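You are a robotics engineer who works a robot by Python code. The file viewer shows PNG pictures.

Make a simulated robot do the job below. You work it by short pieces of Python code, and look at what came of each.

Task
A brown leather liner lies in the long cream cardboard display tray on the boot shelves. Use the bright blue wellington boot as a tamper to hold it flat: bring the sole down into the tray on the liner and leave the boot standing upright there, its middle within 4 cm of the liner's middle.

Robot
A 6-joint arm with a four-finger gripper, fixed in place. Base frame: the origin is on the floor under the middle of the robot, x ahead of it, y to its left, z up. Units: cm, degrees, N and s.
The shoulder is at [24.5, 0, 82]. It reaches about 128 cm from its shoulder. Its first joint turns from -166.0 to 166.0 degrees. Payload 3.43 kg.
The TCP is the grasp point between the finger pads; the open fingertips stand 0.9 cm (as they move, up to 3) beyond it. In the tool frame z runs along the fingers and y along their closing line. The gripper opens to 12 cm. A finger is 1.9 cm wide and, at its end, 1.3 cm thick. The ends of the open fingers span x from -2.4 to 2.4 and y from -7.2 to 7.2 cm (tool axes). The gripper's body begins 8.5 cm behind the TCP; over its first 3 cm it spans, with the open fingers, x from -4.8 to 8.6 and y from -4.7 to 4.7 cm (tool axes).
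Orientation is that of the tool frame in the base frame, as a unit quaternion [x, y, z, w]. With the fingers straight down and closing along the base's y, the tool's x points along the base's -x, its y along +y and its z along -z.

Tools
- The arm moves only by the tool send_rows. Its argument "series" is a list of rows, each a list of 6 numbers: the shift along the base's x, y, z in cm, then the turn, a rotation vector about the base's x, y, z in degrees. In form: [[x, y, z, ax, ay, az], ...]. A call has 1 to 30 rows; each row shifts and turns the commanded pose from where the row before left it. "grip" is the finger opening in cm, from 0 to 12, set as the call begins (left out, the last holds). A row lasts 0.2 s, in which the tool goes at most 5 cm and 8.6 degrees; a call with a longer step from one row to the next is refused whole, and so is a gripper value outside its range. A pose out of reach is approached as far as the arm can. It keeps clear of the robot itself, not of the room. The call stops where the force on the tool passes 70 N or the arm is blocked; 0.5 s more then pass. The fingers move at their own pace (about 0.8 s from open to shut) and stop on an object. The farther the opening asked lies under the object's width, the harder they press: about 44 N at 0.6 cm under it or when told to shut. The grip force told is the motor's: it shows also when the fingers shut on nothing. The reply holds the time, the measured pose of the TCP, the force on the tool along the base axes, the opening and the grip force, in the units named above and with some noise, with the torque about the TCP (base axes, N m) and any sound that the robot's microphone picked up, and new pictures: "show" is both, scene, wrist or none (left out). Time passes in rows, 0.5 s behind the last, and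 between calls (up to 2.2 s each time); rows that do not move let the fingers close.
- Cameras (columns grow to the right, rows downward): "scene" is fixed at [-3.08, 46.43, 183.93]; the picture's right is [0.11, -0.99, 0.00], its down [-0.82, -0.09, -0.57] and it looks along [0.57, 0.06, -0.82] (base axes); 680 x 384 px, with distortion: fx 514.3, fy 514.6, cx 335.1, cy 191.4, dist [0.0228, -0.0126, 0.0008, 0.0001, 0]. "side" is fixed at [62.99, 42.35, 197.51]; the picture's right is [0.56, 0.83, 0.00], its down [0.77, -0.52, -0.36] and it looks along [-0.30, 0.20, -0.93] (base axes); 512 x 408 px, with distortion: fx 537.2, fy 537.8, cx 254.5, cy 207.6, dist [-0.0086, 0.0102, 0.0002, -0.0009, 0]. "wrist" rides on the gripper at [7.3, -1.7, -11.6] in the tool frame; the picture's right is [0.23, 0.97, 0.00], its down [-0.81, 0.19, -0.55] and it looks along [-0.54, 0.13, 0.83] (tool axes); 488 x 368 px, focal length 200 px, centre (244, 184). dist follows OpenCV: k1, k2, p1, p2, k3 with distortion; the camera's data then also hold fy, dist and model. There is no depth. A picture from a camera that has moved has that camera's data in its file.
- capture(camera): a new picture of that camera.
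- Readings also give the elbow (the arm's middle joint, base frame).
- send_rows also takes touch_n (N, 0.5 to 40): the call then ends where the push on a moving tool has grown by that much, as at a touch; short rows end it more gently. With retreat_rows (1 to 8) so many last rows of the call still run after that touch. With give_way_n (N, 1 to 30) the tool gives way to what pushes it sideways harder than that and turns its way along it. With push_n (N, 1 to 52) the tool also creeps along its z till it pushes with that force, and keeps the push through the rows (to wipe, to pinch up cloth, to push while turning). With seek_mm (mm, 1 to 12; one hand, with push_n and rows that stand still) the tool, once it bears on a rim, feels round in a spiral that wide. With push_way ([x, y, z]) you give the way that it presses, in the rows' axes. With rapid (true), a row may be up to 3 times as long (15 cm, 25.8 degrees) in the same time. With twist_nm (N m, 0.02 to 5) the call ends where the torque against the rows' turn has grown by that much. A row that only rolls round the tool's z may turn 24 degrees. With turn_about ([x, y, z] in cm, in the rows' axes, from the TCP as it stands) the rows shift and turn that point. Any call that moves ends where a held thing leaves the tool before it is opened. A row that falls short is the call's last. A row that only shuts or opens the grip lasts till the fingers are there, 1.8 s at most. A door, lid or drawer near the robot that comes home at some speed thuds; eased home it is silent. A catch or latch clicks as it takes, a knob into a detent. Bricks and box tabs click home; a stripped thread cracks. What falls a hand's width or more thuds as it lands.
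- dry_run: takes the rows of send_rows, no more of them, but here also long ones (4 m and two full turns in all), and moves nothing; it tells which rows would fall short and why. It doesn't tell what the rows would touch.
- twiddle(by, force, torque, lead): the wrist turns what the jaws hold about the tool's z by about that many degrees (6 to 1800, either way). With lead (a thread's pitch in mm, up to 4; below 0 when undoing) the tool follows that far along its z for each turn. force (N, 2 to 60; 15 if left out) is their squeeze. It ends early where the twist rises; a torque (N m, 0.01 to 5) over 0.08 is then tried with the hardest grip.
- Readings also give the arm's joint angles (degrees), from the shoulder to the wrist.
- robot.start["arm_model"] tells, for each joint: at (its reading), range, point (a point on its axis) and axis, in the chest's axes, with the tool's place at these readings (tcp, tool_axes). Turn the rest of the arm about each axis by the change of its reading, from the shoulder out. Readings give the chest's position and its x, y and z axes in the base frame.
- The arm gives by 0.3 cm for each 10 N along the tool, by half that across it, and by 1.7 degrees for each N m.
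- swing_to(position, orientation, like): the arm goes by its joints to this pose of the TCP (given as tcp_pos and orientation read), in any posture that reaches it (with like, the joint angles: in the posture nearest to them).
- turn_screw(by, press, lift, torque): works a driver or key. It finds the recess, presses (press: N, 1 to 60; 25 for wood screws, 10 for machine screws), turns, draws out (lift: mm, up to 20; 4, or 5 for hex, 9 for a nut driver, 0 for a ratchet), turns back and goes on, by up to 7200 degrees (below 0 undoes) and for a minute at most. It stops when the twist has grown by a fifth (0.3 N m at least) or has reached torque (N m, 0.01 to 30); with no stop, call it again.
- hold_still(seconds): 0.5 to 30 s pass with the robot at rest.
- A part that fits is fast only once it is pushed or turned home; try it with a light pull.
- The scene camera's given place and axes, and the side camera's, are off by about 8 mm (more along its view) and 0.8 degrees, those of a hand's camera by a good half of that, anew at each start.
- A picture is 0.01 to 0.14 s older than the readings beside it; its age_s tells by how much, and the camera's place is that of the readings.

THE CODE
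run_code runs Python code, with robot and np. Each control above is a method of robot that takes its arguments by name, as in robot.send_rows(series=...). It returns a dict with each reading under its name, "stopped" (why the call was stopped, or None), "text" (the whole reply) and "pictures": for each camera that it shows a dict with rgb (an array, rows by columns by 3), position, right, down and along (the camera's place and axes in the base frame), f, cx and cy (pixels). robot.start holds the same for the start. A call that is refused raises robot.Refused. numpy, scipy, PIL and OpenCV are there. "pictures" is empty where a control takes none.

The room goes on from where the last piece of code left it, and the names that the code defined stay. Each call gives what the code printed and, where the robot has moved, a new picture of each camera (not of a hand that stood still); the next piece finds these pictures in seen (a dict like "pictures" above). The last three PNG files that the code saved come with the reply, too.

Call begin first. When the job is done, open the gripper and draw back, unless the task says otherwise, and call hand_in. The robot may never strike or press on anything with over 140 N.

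Request:
begin()

```text
The code runs in /workdir/runs/start0.
t: 0.0
tcp_pos: [52.45, 30.52, 136.16]
orientation: [0.0, 1.0, 0.001, -0.001]
force: [0.6, 0.2, -0.1]
torque: [0.0, -0.02, 0.0]
gripper_width: 11.96
grip_force: 0.2
joint angles: [-49.7, -3.4, 0.0, 48.1, -0.5, 89.5, 49.6]
elbow: [22.87, -1.95, 131.7]
chest position: [25.57, 0.01, 81.66]
chest axes: [[0.9999, 0.0, -0.0133], [0.0, 1.0, 0.0], [0.0133, 0.0, 0.9999]]
at 0 s; pictures: scene, wrist, side
```

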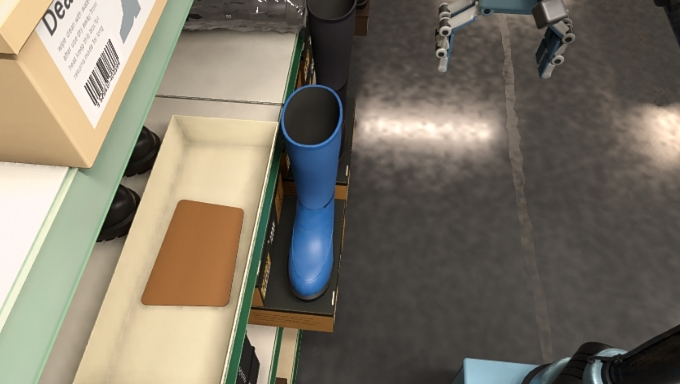

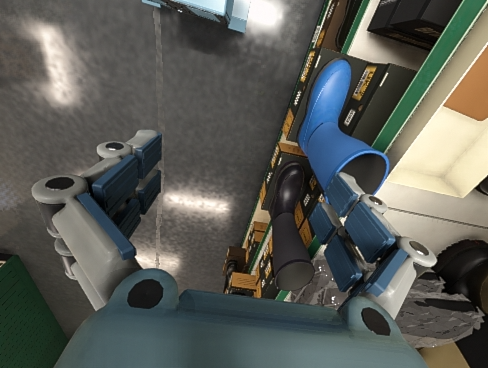

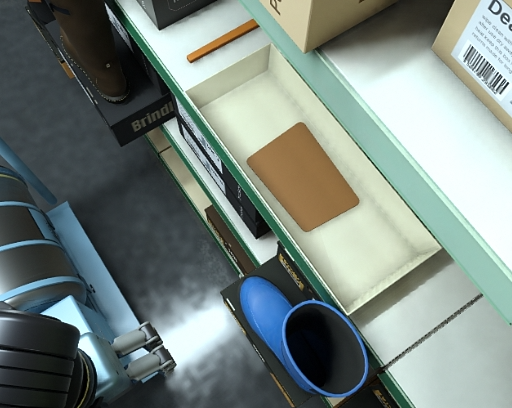

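```python
import cv2
from PIL import Image
s=robot.start
print(s.keys())
for k,v in s['pictures'].items():
    print(k,{a:b for a,b in v.items() if a!='rgb'})
print(s['arm_model'])
def save(p,name,sc=2,crop=None):
    im=p['rgb'] if isinstance(p,dict) else p
    if crop: im=im[crop[1]:crop[3],crop[0]:crop[2]]
    im=cv2.resize(im,None,fx=sc,fy=sc,interpolation=cv2.INTER_CUBIC)
    Image.fromarray(im).save(name)
P0=s['pictures']
save(P0['scene'],'a.png',2.5);save(P0['side'],'b.png',2.5);save(P0['wrist'],'c.png',2.5)
```

```text
dict_keys(['stopped', 'text', 't', 'tcp_pos', 'orientation', 'force', 'torque', 'gripper_width', 'grip_force', 'joint angles', 'elbow', 'chest position', 'chest axes', 'pictures', 'arm_model'])
scene {'position': array([ -3.08,  46.43, 183.93]), 'right': array([ 0.1095, -0.994 ,  0.    ]), 'down': array([-0.8165, -0.09  , -0.5703]), 'along': array([ 0.5668,  0.0625, -0.8215]), 'f': 514.3, 'cx': 335.1, 'cy': 191.4, 'fy': 514.6, 'dist': array([ 0.0228, -0.0126,  0.0008,  0.0001,  0.    ]), 'model': 'radial', 'age_s': 0.117}
wrist {'position': array([ 45.23,  28.82, 147.89]), 'right': array([-0.2305,  0.9731,  0.002 ]), 'down': array([0.8115, 0.191 , 0.5523]), 'along': array([ 0.537 ,  0.1289, -0.8337]), 'f': 200.1, 'cx': 244.0, 'cy': 184.0, 'age_s': 0.033}
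side {'position': array([ 62.99,  42.35, 197.51]), 'right': array([0.5622, 0.827 , 0.    ]), 'down': array([ 0.7715, -0.5244, -0.3604]), 'along': array([-0.298 ,  0.2026, -0.9328]), 'f': 537.2, 'cx': 254.5, 'cy': 207.6, 'fy': 537.8, 'dist': array([-0.0086,  0.0102,  0.0002, -0.0009,  0.    ]), 'model': 'radial', 'age_s': 0.065}
{'at': [-49.65, -3.39, 0.0, 48.1, -0.46, 89.46, 49.63], 'range': [[-164.0, 164.0], [-52.0, 84.0], [0.0, 0.0], [28.0, 167.0], [-164.0, 164.0], [-115.0, 115.0], [-172.0, 172.0]], 'point': [[-0.88, 0.0, -15.66], [-1.09, 0.0, 0.34], [-1.86, -0.68, 15.25], [-3.66, -2.25, 50.04], [17.24, 22.81, 79.83], [23.71, 30.43, 79.91], [23.88, 30.44, 73.42]], 'axis': [[0.0133, 0.0, -0.9999], [0.0, 0.0, 0.0], [0.0, 0.0, 0.0], [0.0, 0.0, 0.0], [0.6474, 0.7621, 0.0086], [-0.7619, 0.6474, -0.0181], [0.0255, 0.002, -0.9997]], 'slides': [False, False, False, False, False, False, False], 'tcp': [24.33, 30.48, 55.62], 'tool_axes': [[-0.9997, -0.0005, -0.0255], [-0.0005, 1.0, 0.002], [0.0255, 0.002, -0.9997]]}
at 0 s; pictures: a.png, b.png, c.png
```

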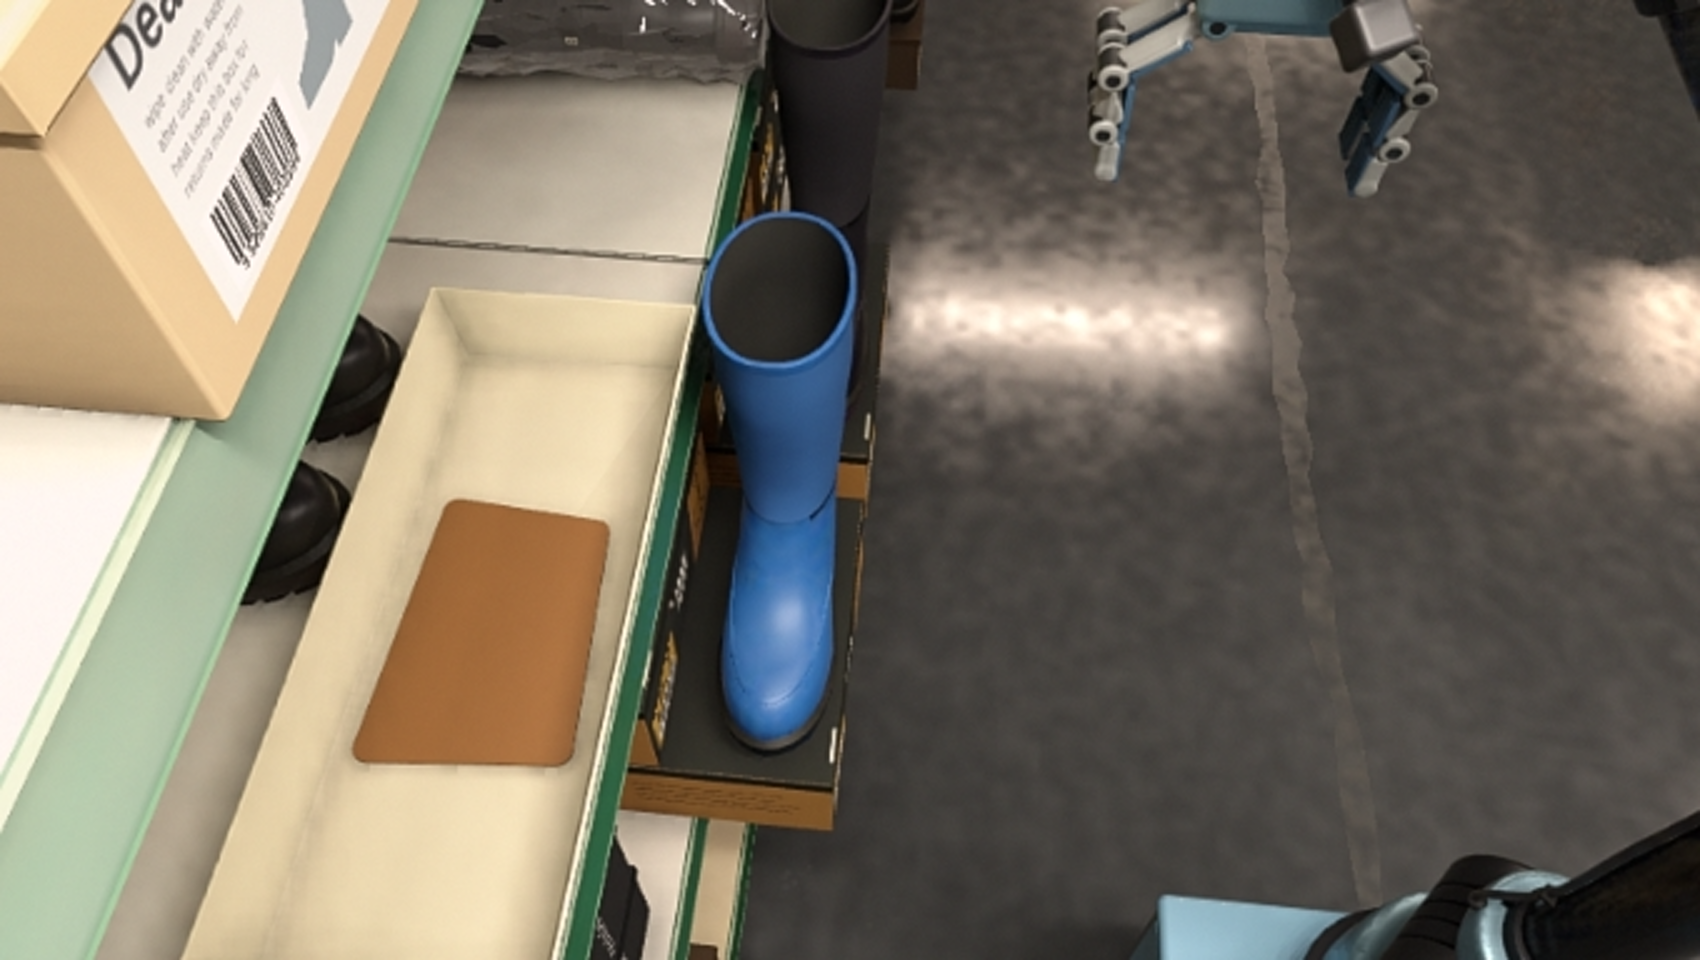

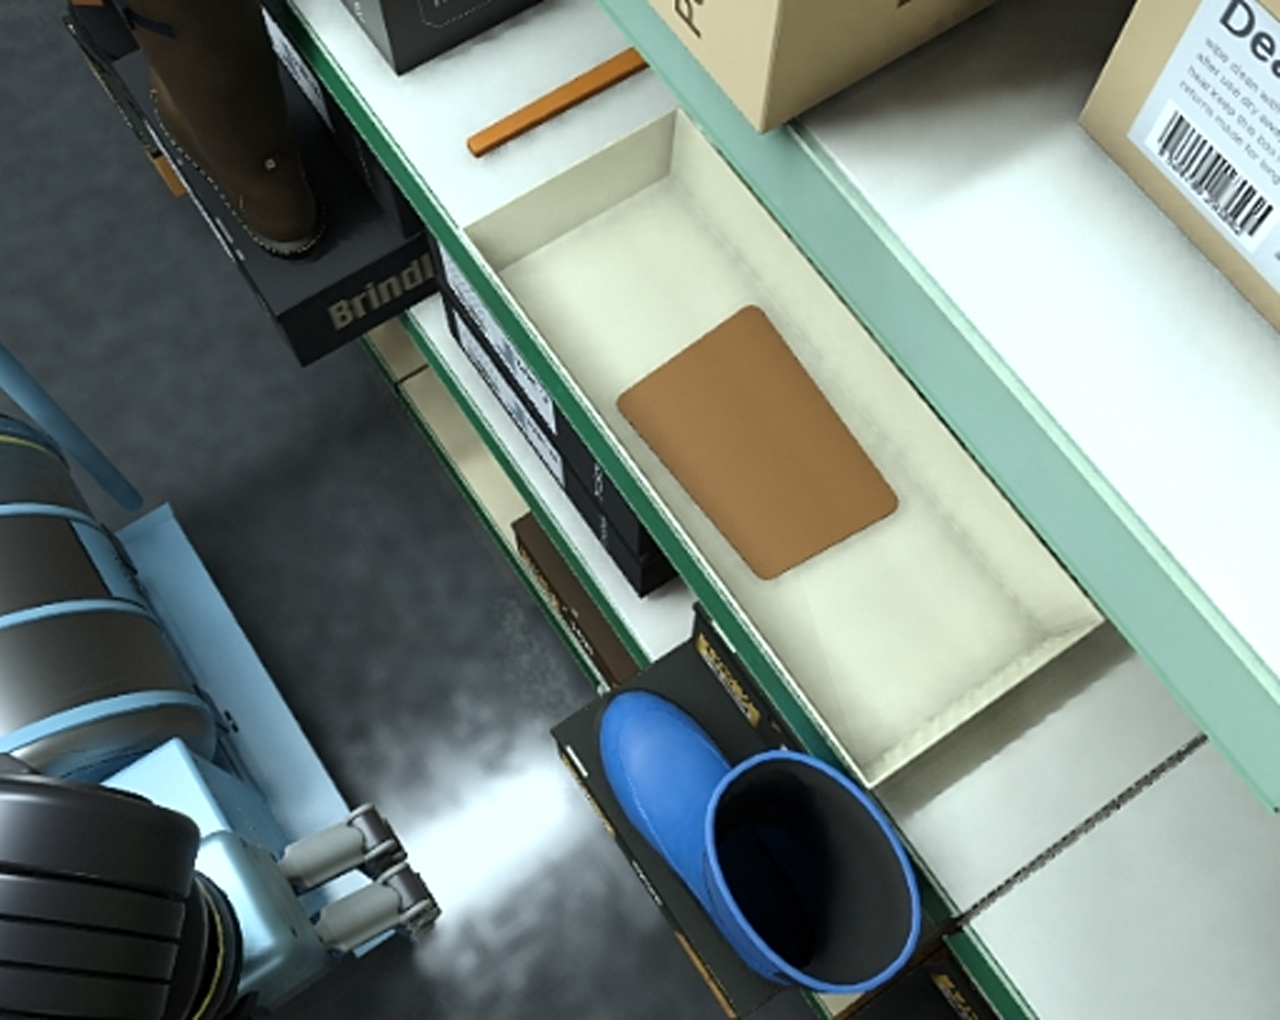

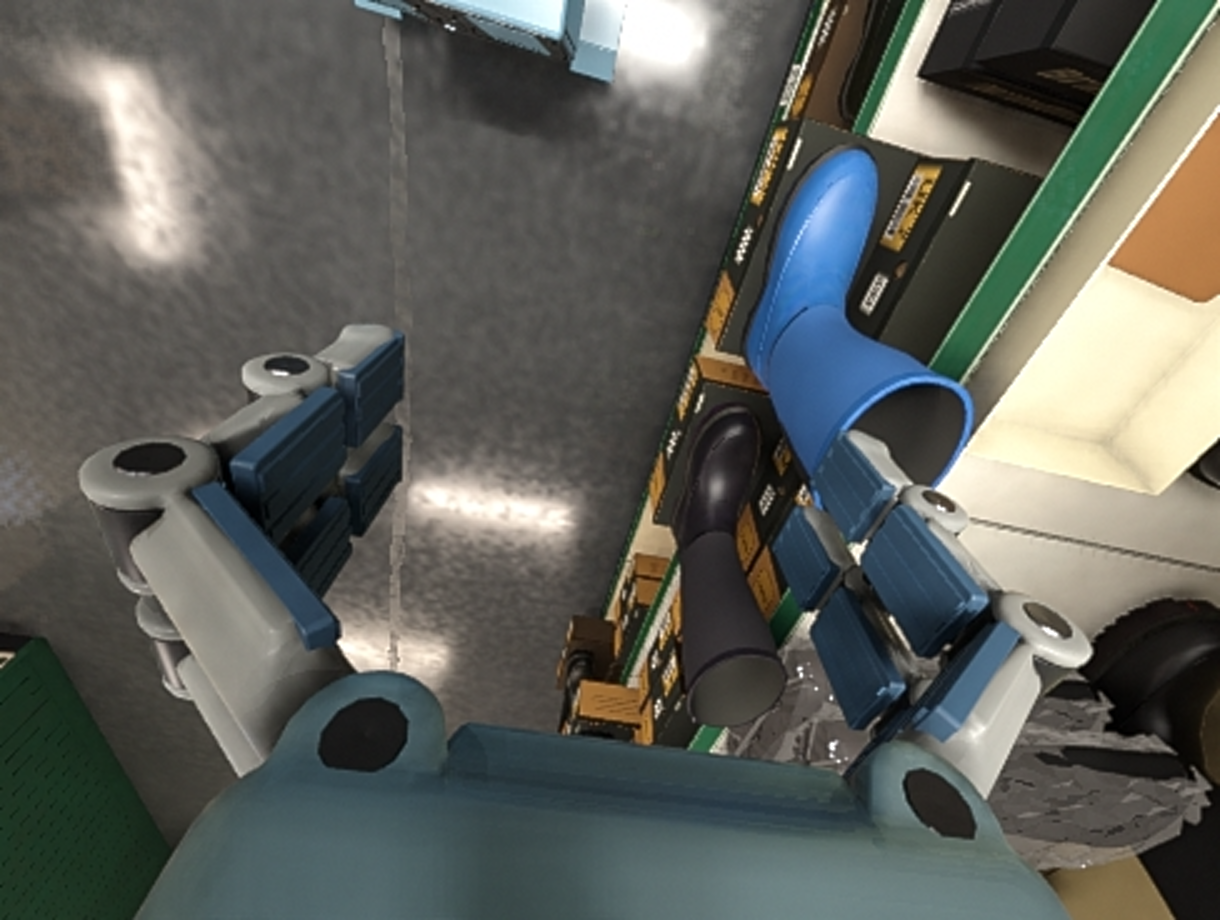

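```python
def ray(p,u,v):
    K=np.array([[p['f'],0,p['cx']],[0,p.get('fy',p['f']),p['cy']],[0,0,1]])
    d=p.get('dist',np.zeros(5))
    x,y=cv2.undistortPoints(np.array([[[u,v]]],float),K,np.array(d,float))[0,0]
    r=x*np.array(p['right'])+y*np.array(p['down'])+np.array(p['along'])
    return np.array(p['position'],float),r/np.linalg.norm(r)
def proj(p,X):
    X=np.atleast_2d(X).astype(float)
    R=np.array([p['right'],p['down'],p['along']])
    c=(X-p['position'])@R.T
    K=np.array([[p['f'],0,p['cx']],[0,p.get('fy',p['f']),p['cy']],[0,0,1]])
    d=p.get('dist',np.zeros(5))
    return cv2.projectPoints(c,np.zeros(3),np.zeros(3),K,np.array(d,float))[0][:,0]
def tri(obs,sc=1):
    A=np.zeros((3,3));b=np.zeros(3);rs=[]
    for p,u,v in obs:
        o,r=ray(p,(u+.5)/sc-.5,(v+.5)/sc-.5);M=np.eye(3)-np.outer(r,r);A+=M;b+=M@o;rs.append((o,M))
    X=np.linalg.solve(A,b)
    return X.round(1),[round(float(np.linalg.norm(M@(X-o))),2) for o,M in rs]
def onz(p,u,v,z,sc=1):
    o,r=ray(p,(u+.5)/sc-.5,(v+.5)/sc-.5);return (o+r*(z-o[2])/r[2]).round(1)
S,D,W=P0['scene'],P0['side'],P0['wrist']
for n,o in dict(
 l1=[(S,450,497),(D,903,508)],l2=[(S,611,520),(D,765,583),(W,1110,265)],l3=[(S,572,768),(D,614,402)],l4=[(S,349,765),(D,755,302)],
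 t1=[(S,432,288),(D,1105,620),(W,1157,494)],t2=[(S,697,304),(D,870,787)],
 rim=[(S,780,290),(D,812,870)],toe=[(S,770,752),(D,620,690),(W,857,146)],
 boxc=[(S,834,790),(D,553,728),(W,803,120)],
 seam=[(S,708,262),(D,958,918)],
 ).items(): print(n,tri(o,2.5))
```

```text
l1 (array([ 44.4,  78.6, 108.4]), [0.64, 0.64])
l2 (array([ 44. ,  67. , 108.6]), [0.61, 0.82, 0.83])
l3 (array([ 25.7,  65.9, 108.1]), [0.31, 0.31])
l4 (array([ 24.6,  79.7, 107.8]), [0.38, 0.38])
t1 (array([ 59.7,  83. , 112.6]), [1.0, 0.88, 0.78])
t2 (array([ 59.1,  63. , 114.3]), [0.62, 0.62])
rim (array([ 61.1,  57.1, 114.4]), [0.7, 0.7])
toe (array([39.3, 56.9, 81.1]), [0.05, 1.04, 1.08])
boxc (array([38.1, 50.9, 77.4]), [0.44, 1.01, 1.13])
seam (array([ 68.6,  64.1, 108.8]), [0.81, 0.81])
at 0 s; pictures: none, as the robot has not moved
```

```python
print('box corner',tri([(S,228,420),(D,1082,125)],2.5))
def line2(pa,a1,a2,pb,b1,b2,sc=2.5):
    def pl(p,q1,q2):
        o,r1=ray(p,q1[0]/sc,q1[1]/sc);_,r2=ray(p,q2[0]/sc,q2[1]/sc);n=np.cross(r1,r2);n/=np.linalg.norm(n);return n,n@o
    n1,d1=pl(pa,a1,a2);n2,d2=pl(pb,b1,b2)
    out=[]
    for x in (20,35,50):
        out.append(np.linalg.solve(np.array([n1,n2,[1,0,0]]),[d1,d2,x]).round(1))
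    return out,n1,n2
print(line2(S,(487,0),(95,960),D,(600,0),(1280,815)))
print(line2(S,(195,422),(0,830),D,(800,125),(1280,680)))
print(line2(S,(697,304),(548,960),D,(870,787),(463,230)))
for z in (107,110,113,114): print(z,onz(D,678,108,z,2.5),onz(D,463,230,z,2.5),onz(D,1105,620,z,2.5),onz(D,870,787,z,2.5))
save(S,'a.png',4,(0,0,340,384));save(D,'b.png',4,(200,0,512,300))
```

```text
box corner (array([ 36.3,  88. , 130.3]), [4.51, 4.51])
([array([ 20.,  60., 161.]), array([ 35. ,  58.3, 164.4]), array([ 50. ,  56.6, 167.8])], array([-0.01507239,  0.86638491,  0.49914928]), array([-0.00410133, -0.9017901 , -0.43215482]))
([array([ 20. ,  62.4, 161.4]), array([ 35. ,  61.1, 163.8]), array([ 50. ,  59.7, 166.1])], array([-0.01438767,  0.82208282,  0.56918612]), array([-0.00389505, -0.87595689, -0.48237368]))
([array([ 20. , -34.8, 519.1]), array([ 35. , -51.6, 588.3]), array([ 50. , -68.3, 657.5])], array([-0.00409901,  0.97176395,  0.23591953]), array([0.00506028, 0.97221306, 0.23404308]))
107 [  6.1  85.1 107. ] [  6.1  64.4 107. ] [ 58.8  85.  107. ] [ 58.8  64.1 107. ]
110 [  7.9  83.7 110. ] [  8.   63.7 110. ] [ 59.   83.6 110. ] [ 58.9  63.4 110. ]
113 [  9.8  82.3 113. ] [  9.9  63.  113. ] [ 59.1  82.2 113. ] [ 59.   62.7 113. ]
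114 [ 10.5  81.8 114. ] [ 10.5  62.7 114. ] [ 59.1  81.7 114. ] [ 59.1  62.5 114. ]
at 0 s; pictures: a.png, b.png
```

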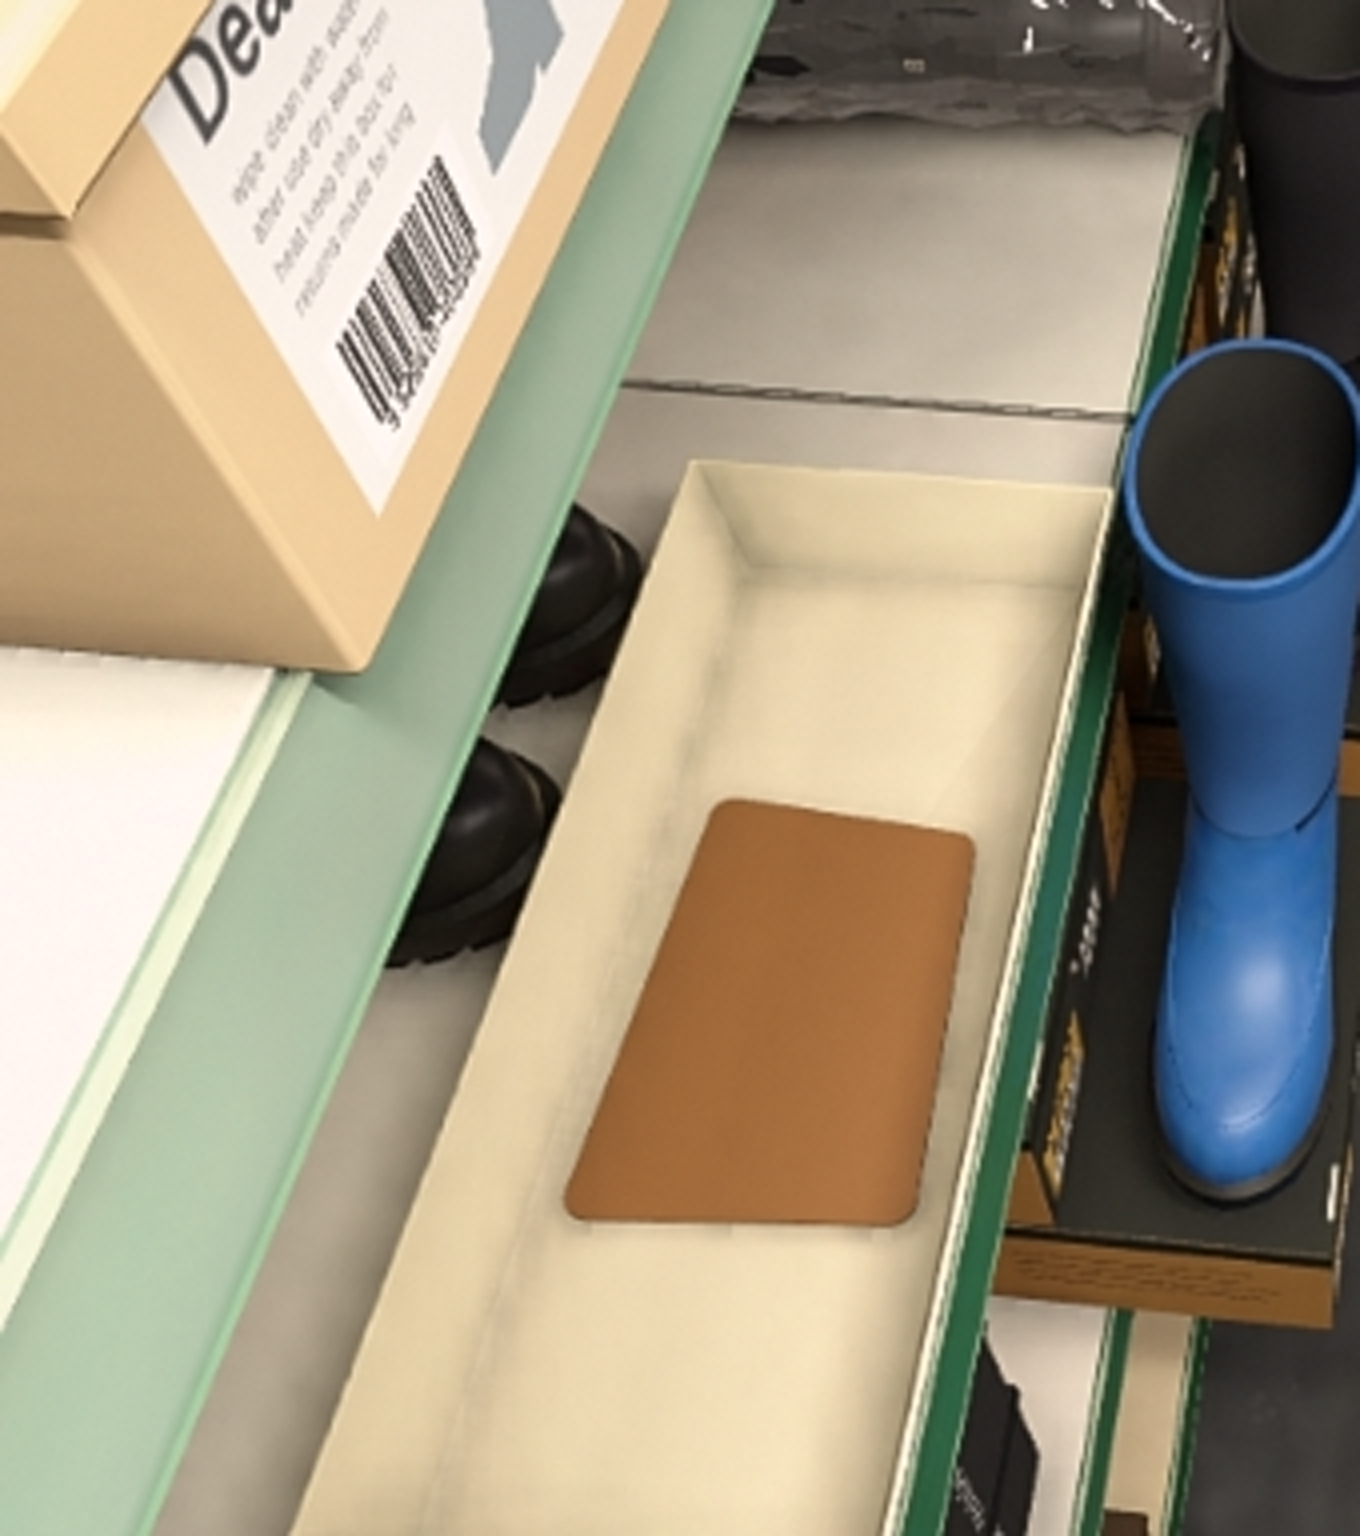

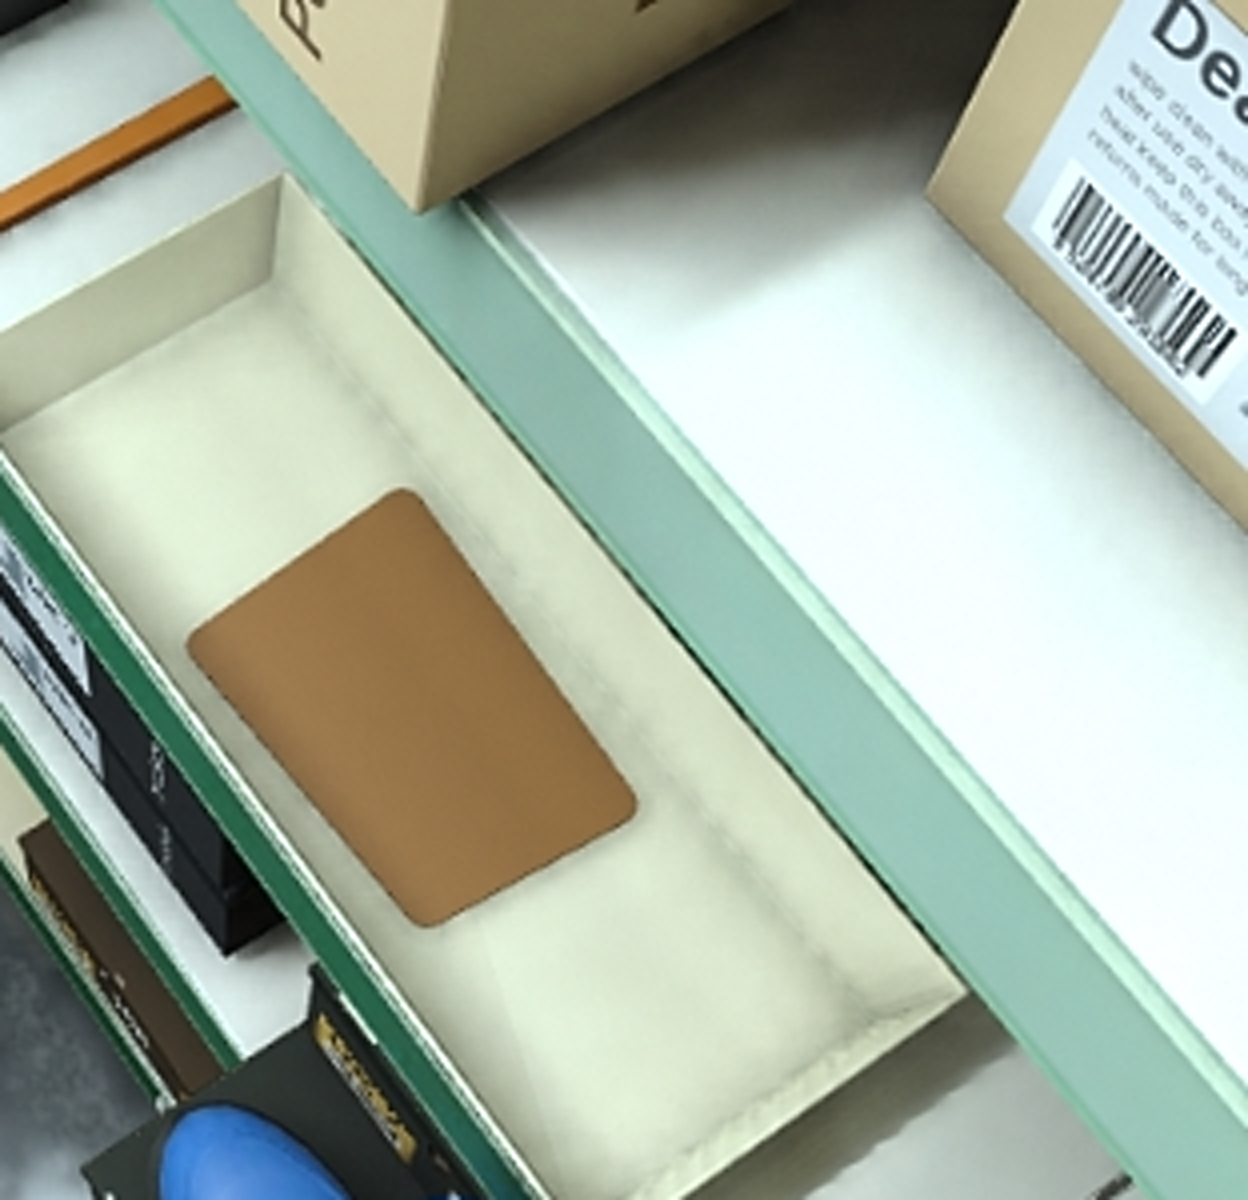

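```python
from scipy.spatial.transform import Rotation as Rot
cur={'p':np.array(s['tcp_pos'],float),'R':Rot.from_quat([0,1,0,0])}
last=s
def ori(z,xh):
    z=np.array(z,float);z/=np.linalg.norm(z);x=np.array(xh,float);x-=z*(x@z);x/=np.linalg.norm(x)
    return Rot.from_matrix(np.array([x,np.cross(z,x),z]).T)
def rows_to(p,R=None,step=3,astep=6,frm=None):
    f=frm or cur
    R=R if R is not None else f['R']
    d=np.array(p,float)-f['p'];rv=(R*f['R'].inv()).as_rotvec(degrees=True)
    n=int(max(1,np.ceil(np.linalg.norm(d)/step),np.ceil(np.linalg.norm(rv)/astep)))
    return [list(np.r_[d/n,rv/n]) for _ in range(n)]
def brief(r):
    print({k:r.get(k) for k in ('t','stopped','tcp_pos','orientation','force','torque','gripper_width','grip_force','joint angles','elbow')})
def sync(r):
    cur['p']=np.array(r['tcp_pos'],float);cur['R']=Rot.from_quat(r['orientation'])
def move(p,R=None,step=3,astep=6,quiet=False,**kw):
    global last
    rows=rows_to(p,R,step,astep)
    for i in range(0,len(rows),30):
        r=robot.send_rows(series=rows[i:i+30],**kw);last=r
        if r['stopped']:
            print(r['text']);sync(r);return r
    cur['p']=np.array(p,float)
    if R is not None: cur['R']=R
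    if not quiet: print(r['text'])
    return r
RH=ori([0,1,0],[0,0,1])
print(robot.dry_run(series=rows_to([52,36,140],RH))['text'])
for p in ([61,45,102],[61,57,102],[61,55,140],[44,55,140],[44,73,140],[44,73,133]):
    print(p,robot.dry_run(series=rows_to([52,36,140],RH,step=10,astep=15)+rows_to(p,RH,step=10,frm={'p':np.array([52,36,140.]),'R':RH}))['text'])
for (u,v) in [(707,850),(735,765),(785,752),(860,790),(918,890),(905,965),(850,992),(770,960),(725,905)]: print(onz(D,u,v,114.4,2.5))
```

```text
every row is in reach
[61, 45, 102] every row is in reach
[61, 57, 102] every row is in reach
[61, 55, 140] every row is in reach
[44, 55, 140] every row is in reach
[44, 73, 140] every row is in reach
[44, 73, 133] every row is in reach
[ 56.6  51.9 114.4]
[ 53.3  56.3 114.4]
[ 54.4  59.3 114.4]
[ 58.9  61.7 114.4]
[ 65.6  61.  114.4]
[ 68.5  57.7 114.4]
[ 67.9  54.1 114.4]
[ 63.8  51.3 114.4]
[ 59.8  50.9 114.4]
at 0 s; pictures: scene, wrist, side
```

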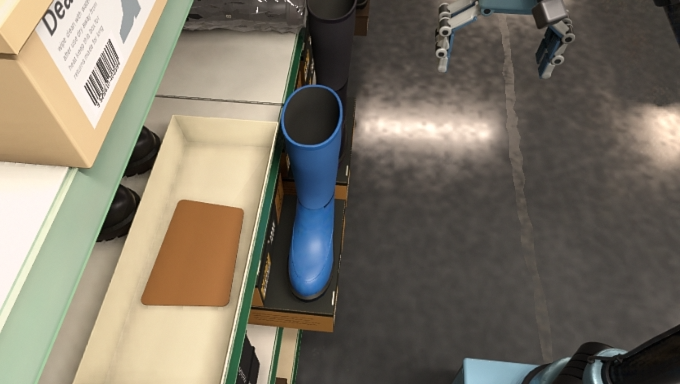

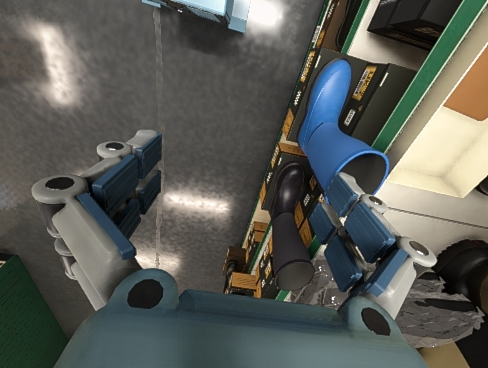

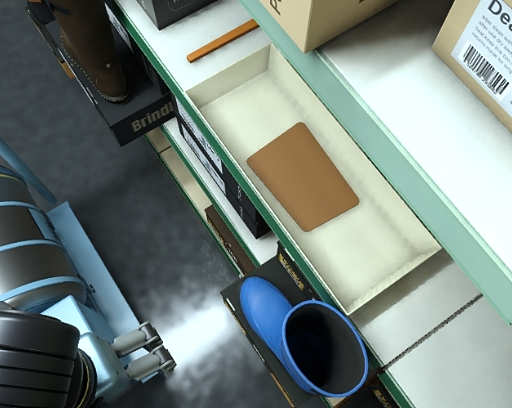

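```python
r=move([50,36,146],RH)
```

```text
t: 5.2
tcp_pos: [49.89, 36.02, 146.13]
orientation: [0.5, 0.5, 0.5, -0.499]
force: [-0.2, 0.3, 0.9]
torque: [0.0, 0.02, 0.0]
gripper_width: 11.96
grip_force: 0.1
joint angles: [-26.4, -27.4, 0.0, 62.2, 89.9, 63.6, 89.2]
elbow: [4.12, -10.28, 126.38]
joints allow a turn about the tool's z of: [80.0, -260.0]
chest position: [25.56, 0.0, 81.66]
chest axes: [[0.9999, 0.0, -0.0132], [0.0, 1.0, 0.0], [0.0132, 0.0, 0.9999]]
at 5 s; pictures: scene, wrist, side
```

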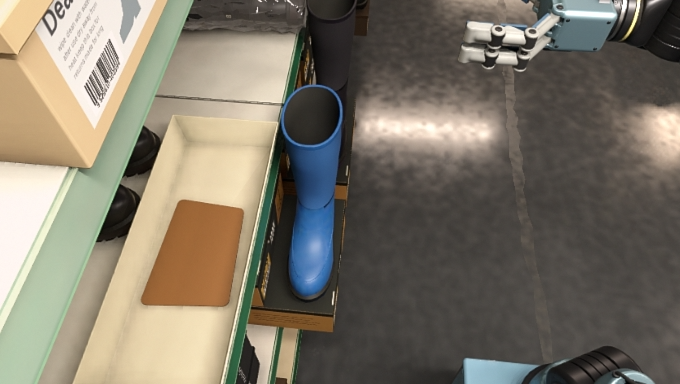

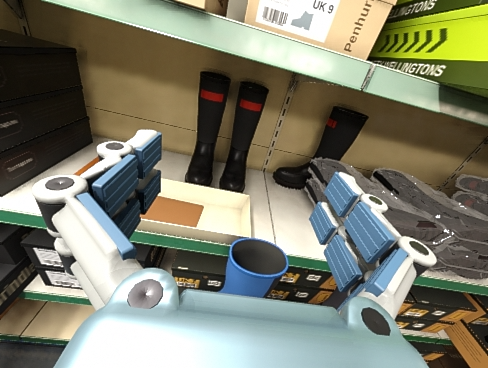

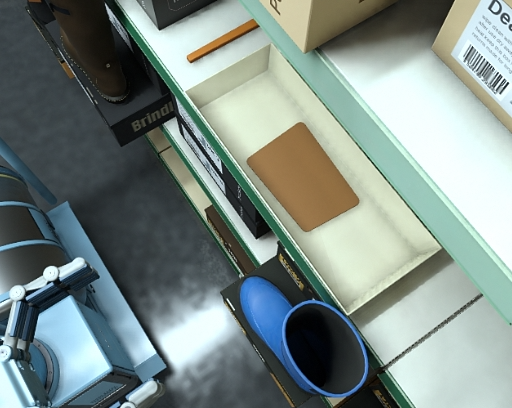

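```python
W1=seen['wrist'];save(W1,'a.png',3)
print({a:b for a,b in W1.items() if a!='rgb'})
```

```text
{'position': array([ 48.12,  24.3 , 153.42]), 'right': array([ 9.731e-01, -3.000e-04,  2.302e-01]), 'down': array([ 0.1915, -0.5538, -0.8103]), 'along': array([ 0.1277,  0.8327, -0.5388]), 'f': 200.1, 'cx': 244.0, 'cy': 184.0, 'age_s': 0.04}
at 5 s; pictures: a.png
```

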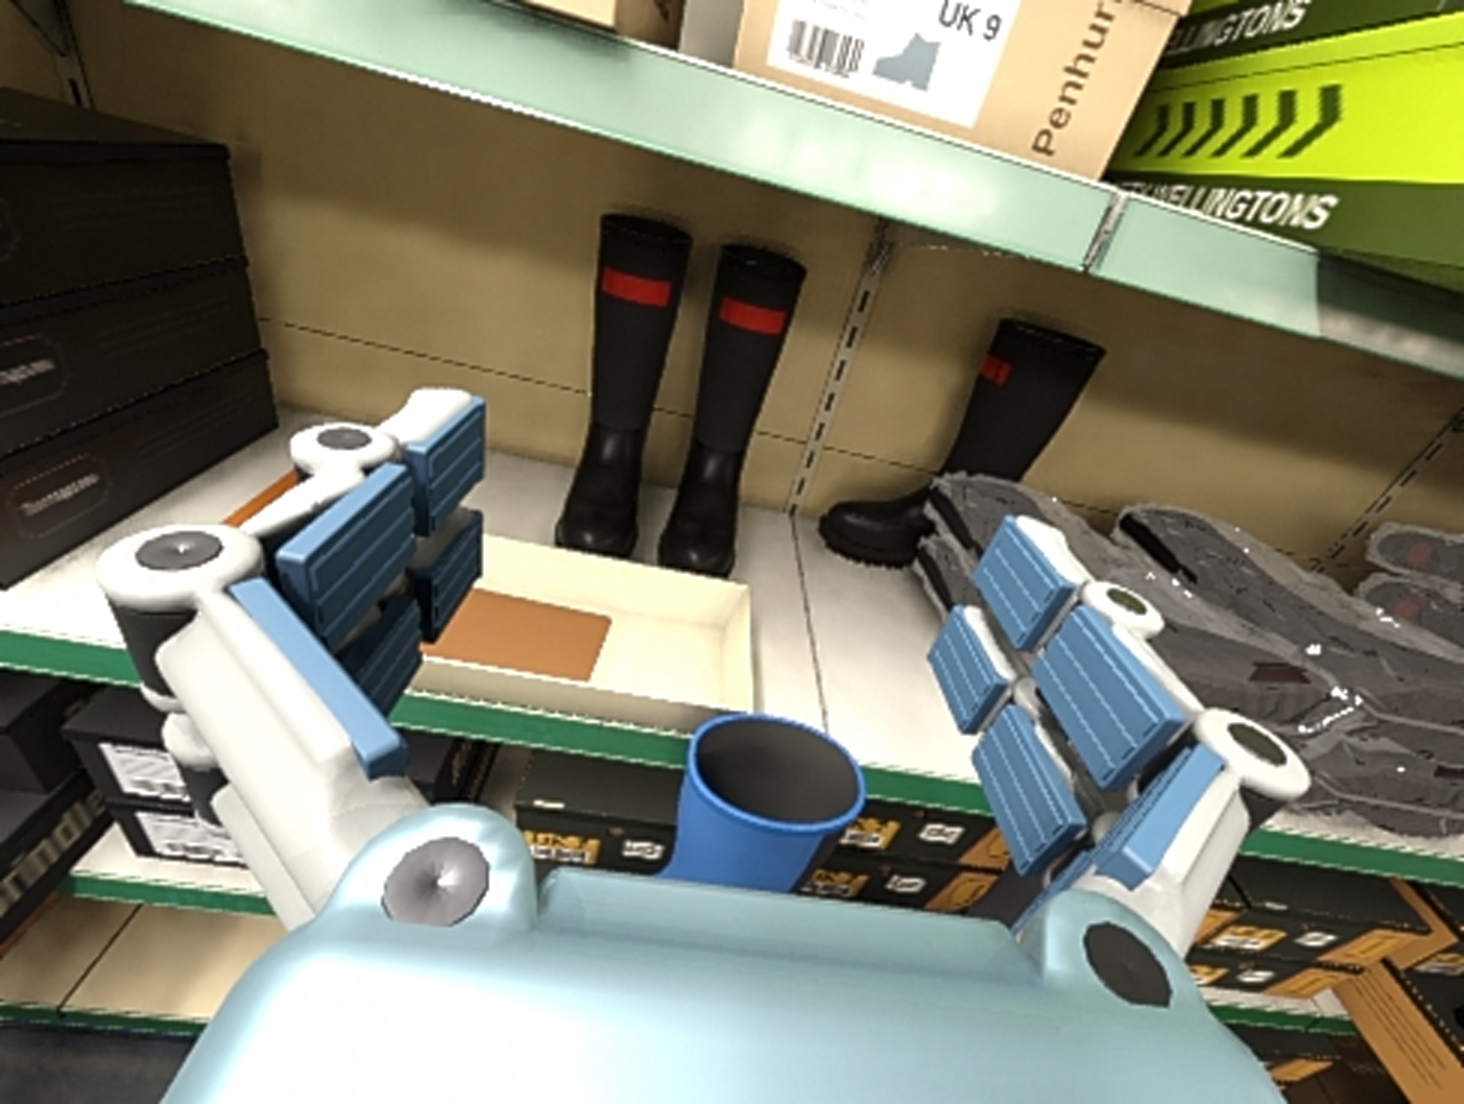

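```python
def pl(p,q1,q2,sc):
    o,r1=ray(p,(q1[0]+.5)/sc-.5,(q1[1]+.5)/sc-.5);_,r2=ray(p,(q2[0]+.5)/sc-.5,(q2[1]+.5)/sc-.5);n=np.cross(r1,r2);n/=np.linalg.norm(n);return n,n@o
def l2(a,b,xs=(20,35,50,65)):
    return [np.linalg.solve(np.array([a[0],b[0],[1,0,0]]),[a[1],b[1],x]).round(1) for x in xs]
wl=pl(W1,(130,3),(1085,272),3); wu=pl(W1,(560,20),(1115,188),3)
print('low',l2(wl,pl(S,(487,0),(95,960),2.5)),l2(wl,pl(D,(600,0),(1280,815),2.5)))
print('up',l2(wu,pl(S,(195,422),(0,830),2.5)),l2(wu,pl(D,(800,125),(1280,680),2.5)))
print('tray front top',l2(pl(W1,(425,655),(700,705),3),pl(D,(870,787),(463,230),2.5)))
print('t1',tri([(S,432/2.5,288/2.5),(D,1105/2.5,620/2.5),(W1,750/3,586/3)]))
print('l1',tri([(S,450/2.5,497/2.5),(D,903/2.5,508/2.5),(W1,612/3,617/3)]))
print('rim',tri([(S,780/2.5,290/2.5),(D,812/2.5,870/2.5),(W1,776/3,773/3)]))
```

```text
low [array([ 20. ,  64.9, 152.6]), array([ 35. ,  65.2, 152.6]), array([ 50. ,  65.5, 152.5]), array([ 65. ,  65.8, 152.5])] [array([ 20. ,  64.1, 152.6]), array([ 35. ,  64. , 152.6]), array([ 50. ,  63.9, 152.6]), array([ 65. ,  63.9, 152.5])]
up [array([ 20. ,  65.5, 157. ]), array([ 35. ,  65.8, 157. ]), array([ 50.,  66., 157.]), array([ 65. ,  66.3, 157. ])] [array([ 20. ,  64.9, 156.9]), array([ 35. ,  64.8, 156.9]), array([ 50. ,  64.8, 156.9]), array([ 65. ,  64.7, 156.9])]
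tray front top [array([ 20. ,  63.2, 111.9]), array([ 35. ,  63.2, 111.5]), array([ 50. ,  63.2, 111. ]), array([ 65. ,  63.3, 110.6])]
t1 (array([ 59.9,  83.2, 111.9]), [1.16, 0.85, 0.88])
l1 (array([ 44.7,  78.9, 106.9]), [1.03, 0.61, 0.73])
rim (array([ 61.7,  56.9, 112.6]), [1.32, 0.61, 1.05])
at 5 s; pictures: none, as the robot has not moved
```

```python
r=move([58,36,122],RH,show='wrist');W2=r['pictures']['wrist'];save(W2,'a.png',3)
r=move([60,36,102],RH,show='wrist');W3=r['pictures']['wrist'];save(W3,'b.png',3)
```

```text
t: 7.6
tcp_pos: [58.18, 36.02, 122.18]
orientation: [-0.499, -0.5, -0.5, 0.5]
force: [0.2, -0.6, 0.3]
torque: [0.04, 0.0, -0.01]
gripper_width: 11.96
grip_force: 0.0
joint angles: [-20.2, -23.5, 0.0, 96.1, 90.1, 69.8, 89.2]
elbow: [5.82, -7.24, 127.72]
joints allow a turn about the tool's z of: [80.0, -260.0]
chest position: [25.56, 0.0, 81.66]
chest axes: [[0.9999, 0.0, -0.0132], [0.0, 1.0, 0.0], [0.0132, 0.0, 0.9999]]
t: 10.3
tcp_pos: [60.09, 35.79, 102.0]
orientation: [0.499, 0.501, 0.499, -0.5]
force: [0.2, -0.4, 0.0]
torque: [-0.03, 0.01, -0.01]
gripper_width: 11.96
grip_force: 0.2
joint angles: [-18.5, -9.1, 0.0, 130.0, 89.9, 71.4, 89.2]
elbow: [16.98, -2.72, 131.57]
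joints allow a turn about the tool's z of: [80.0, -260.0]
chest position: [25.56, 0.0, 81.66]
chest axes: [[0.9999, 0.0, -0.0133], [0.0, 1.0, 0.0], [0.0133, 0.0, 0.9999]]
at 10 s; pictures: scene, wrist, side, a.png, b.png
```

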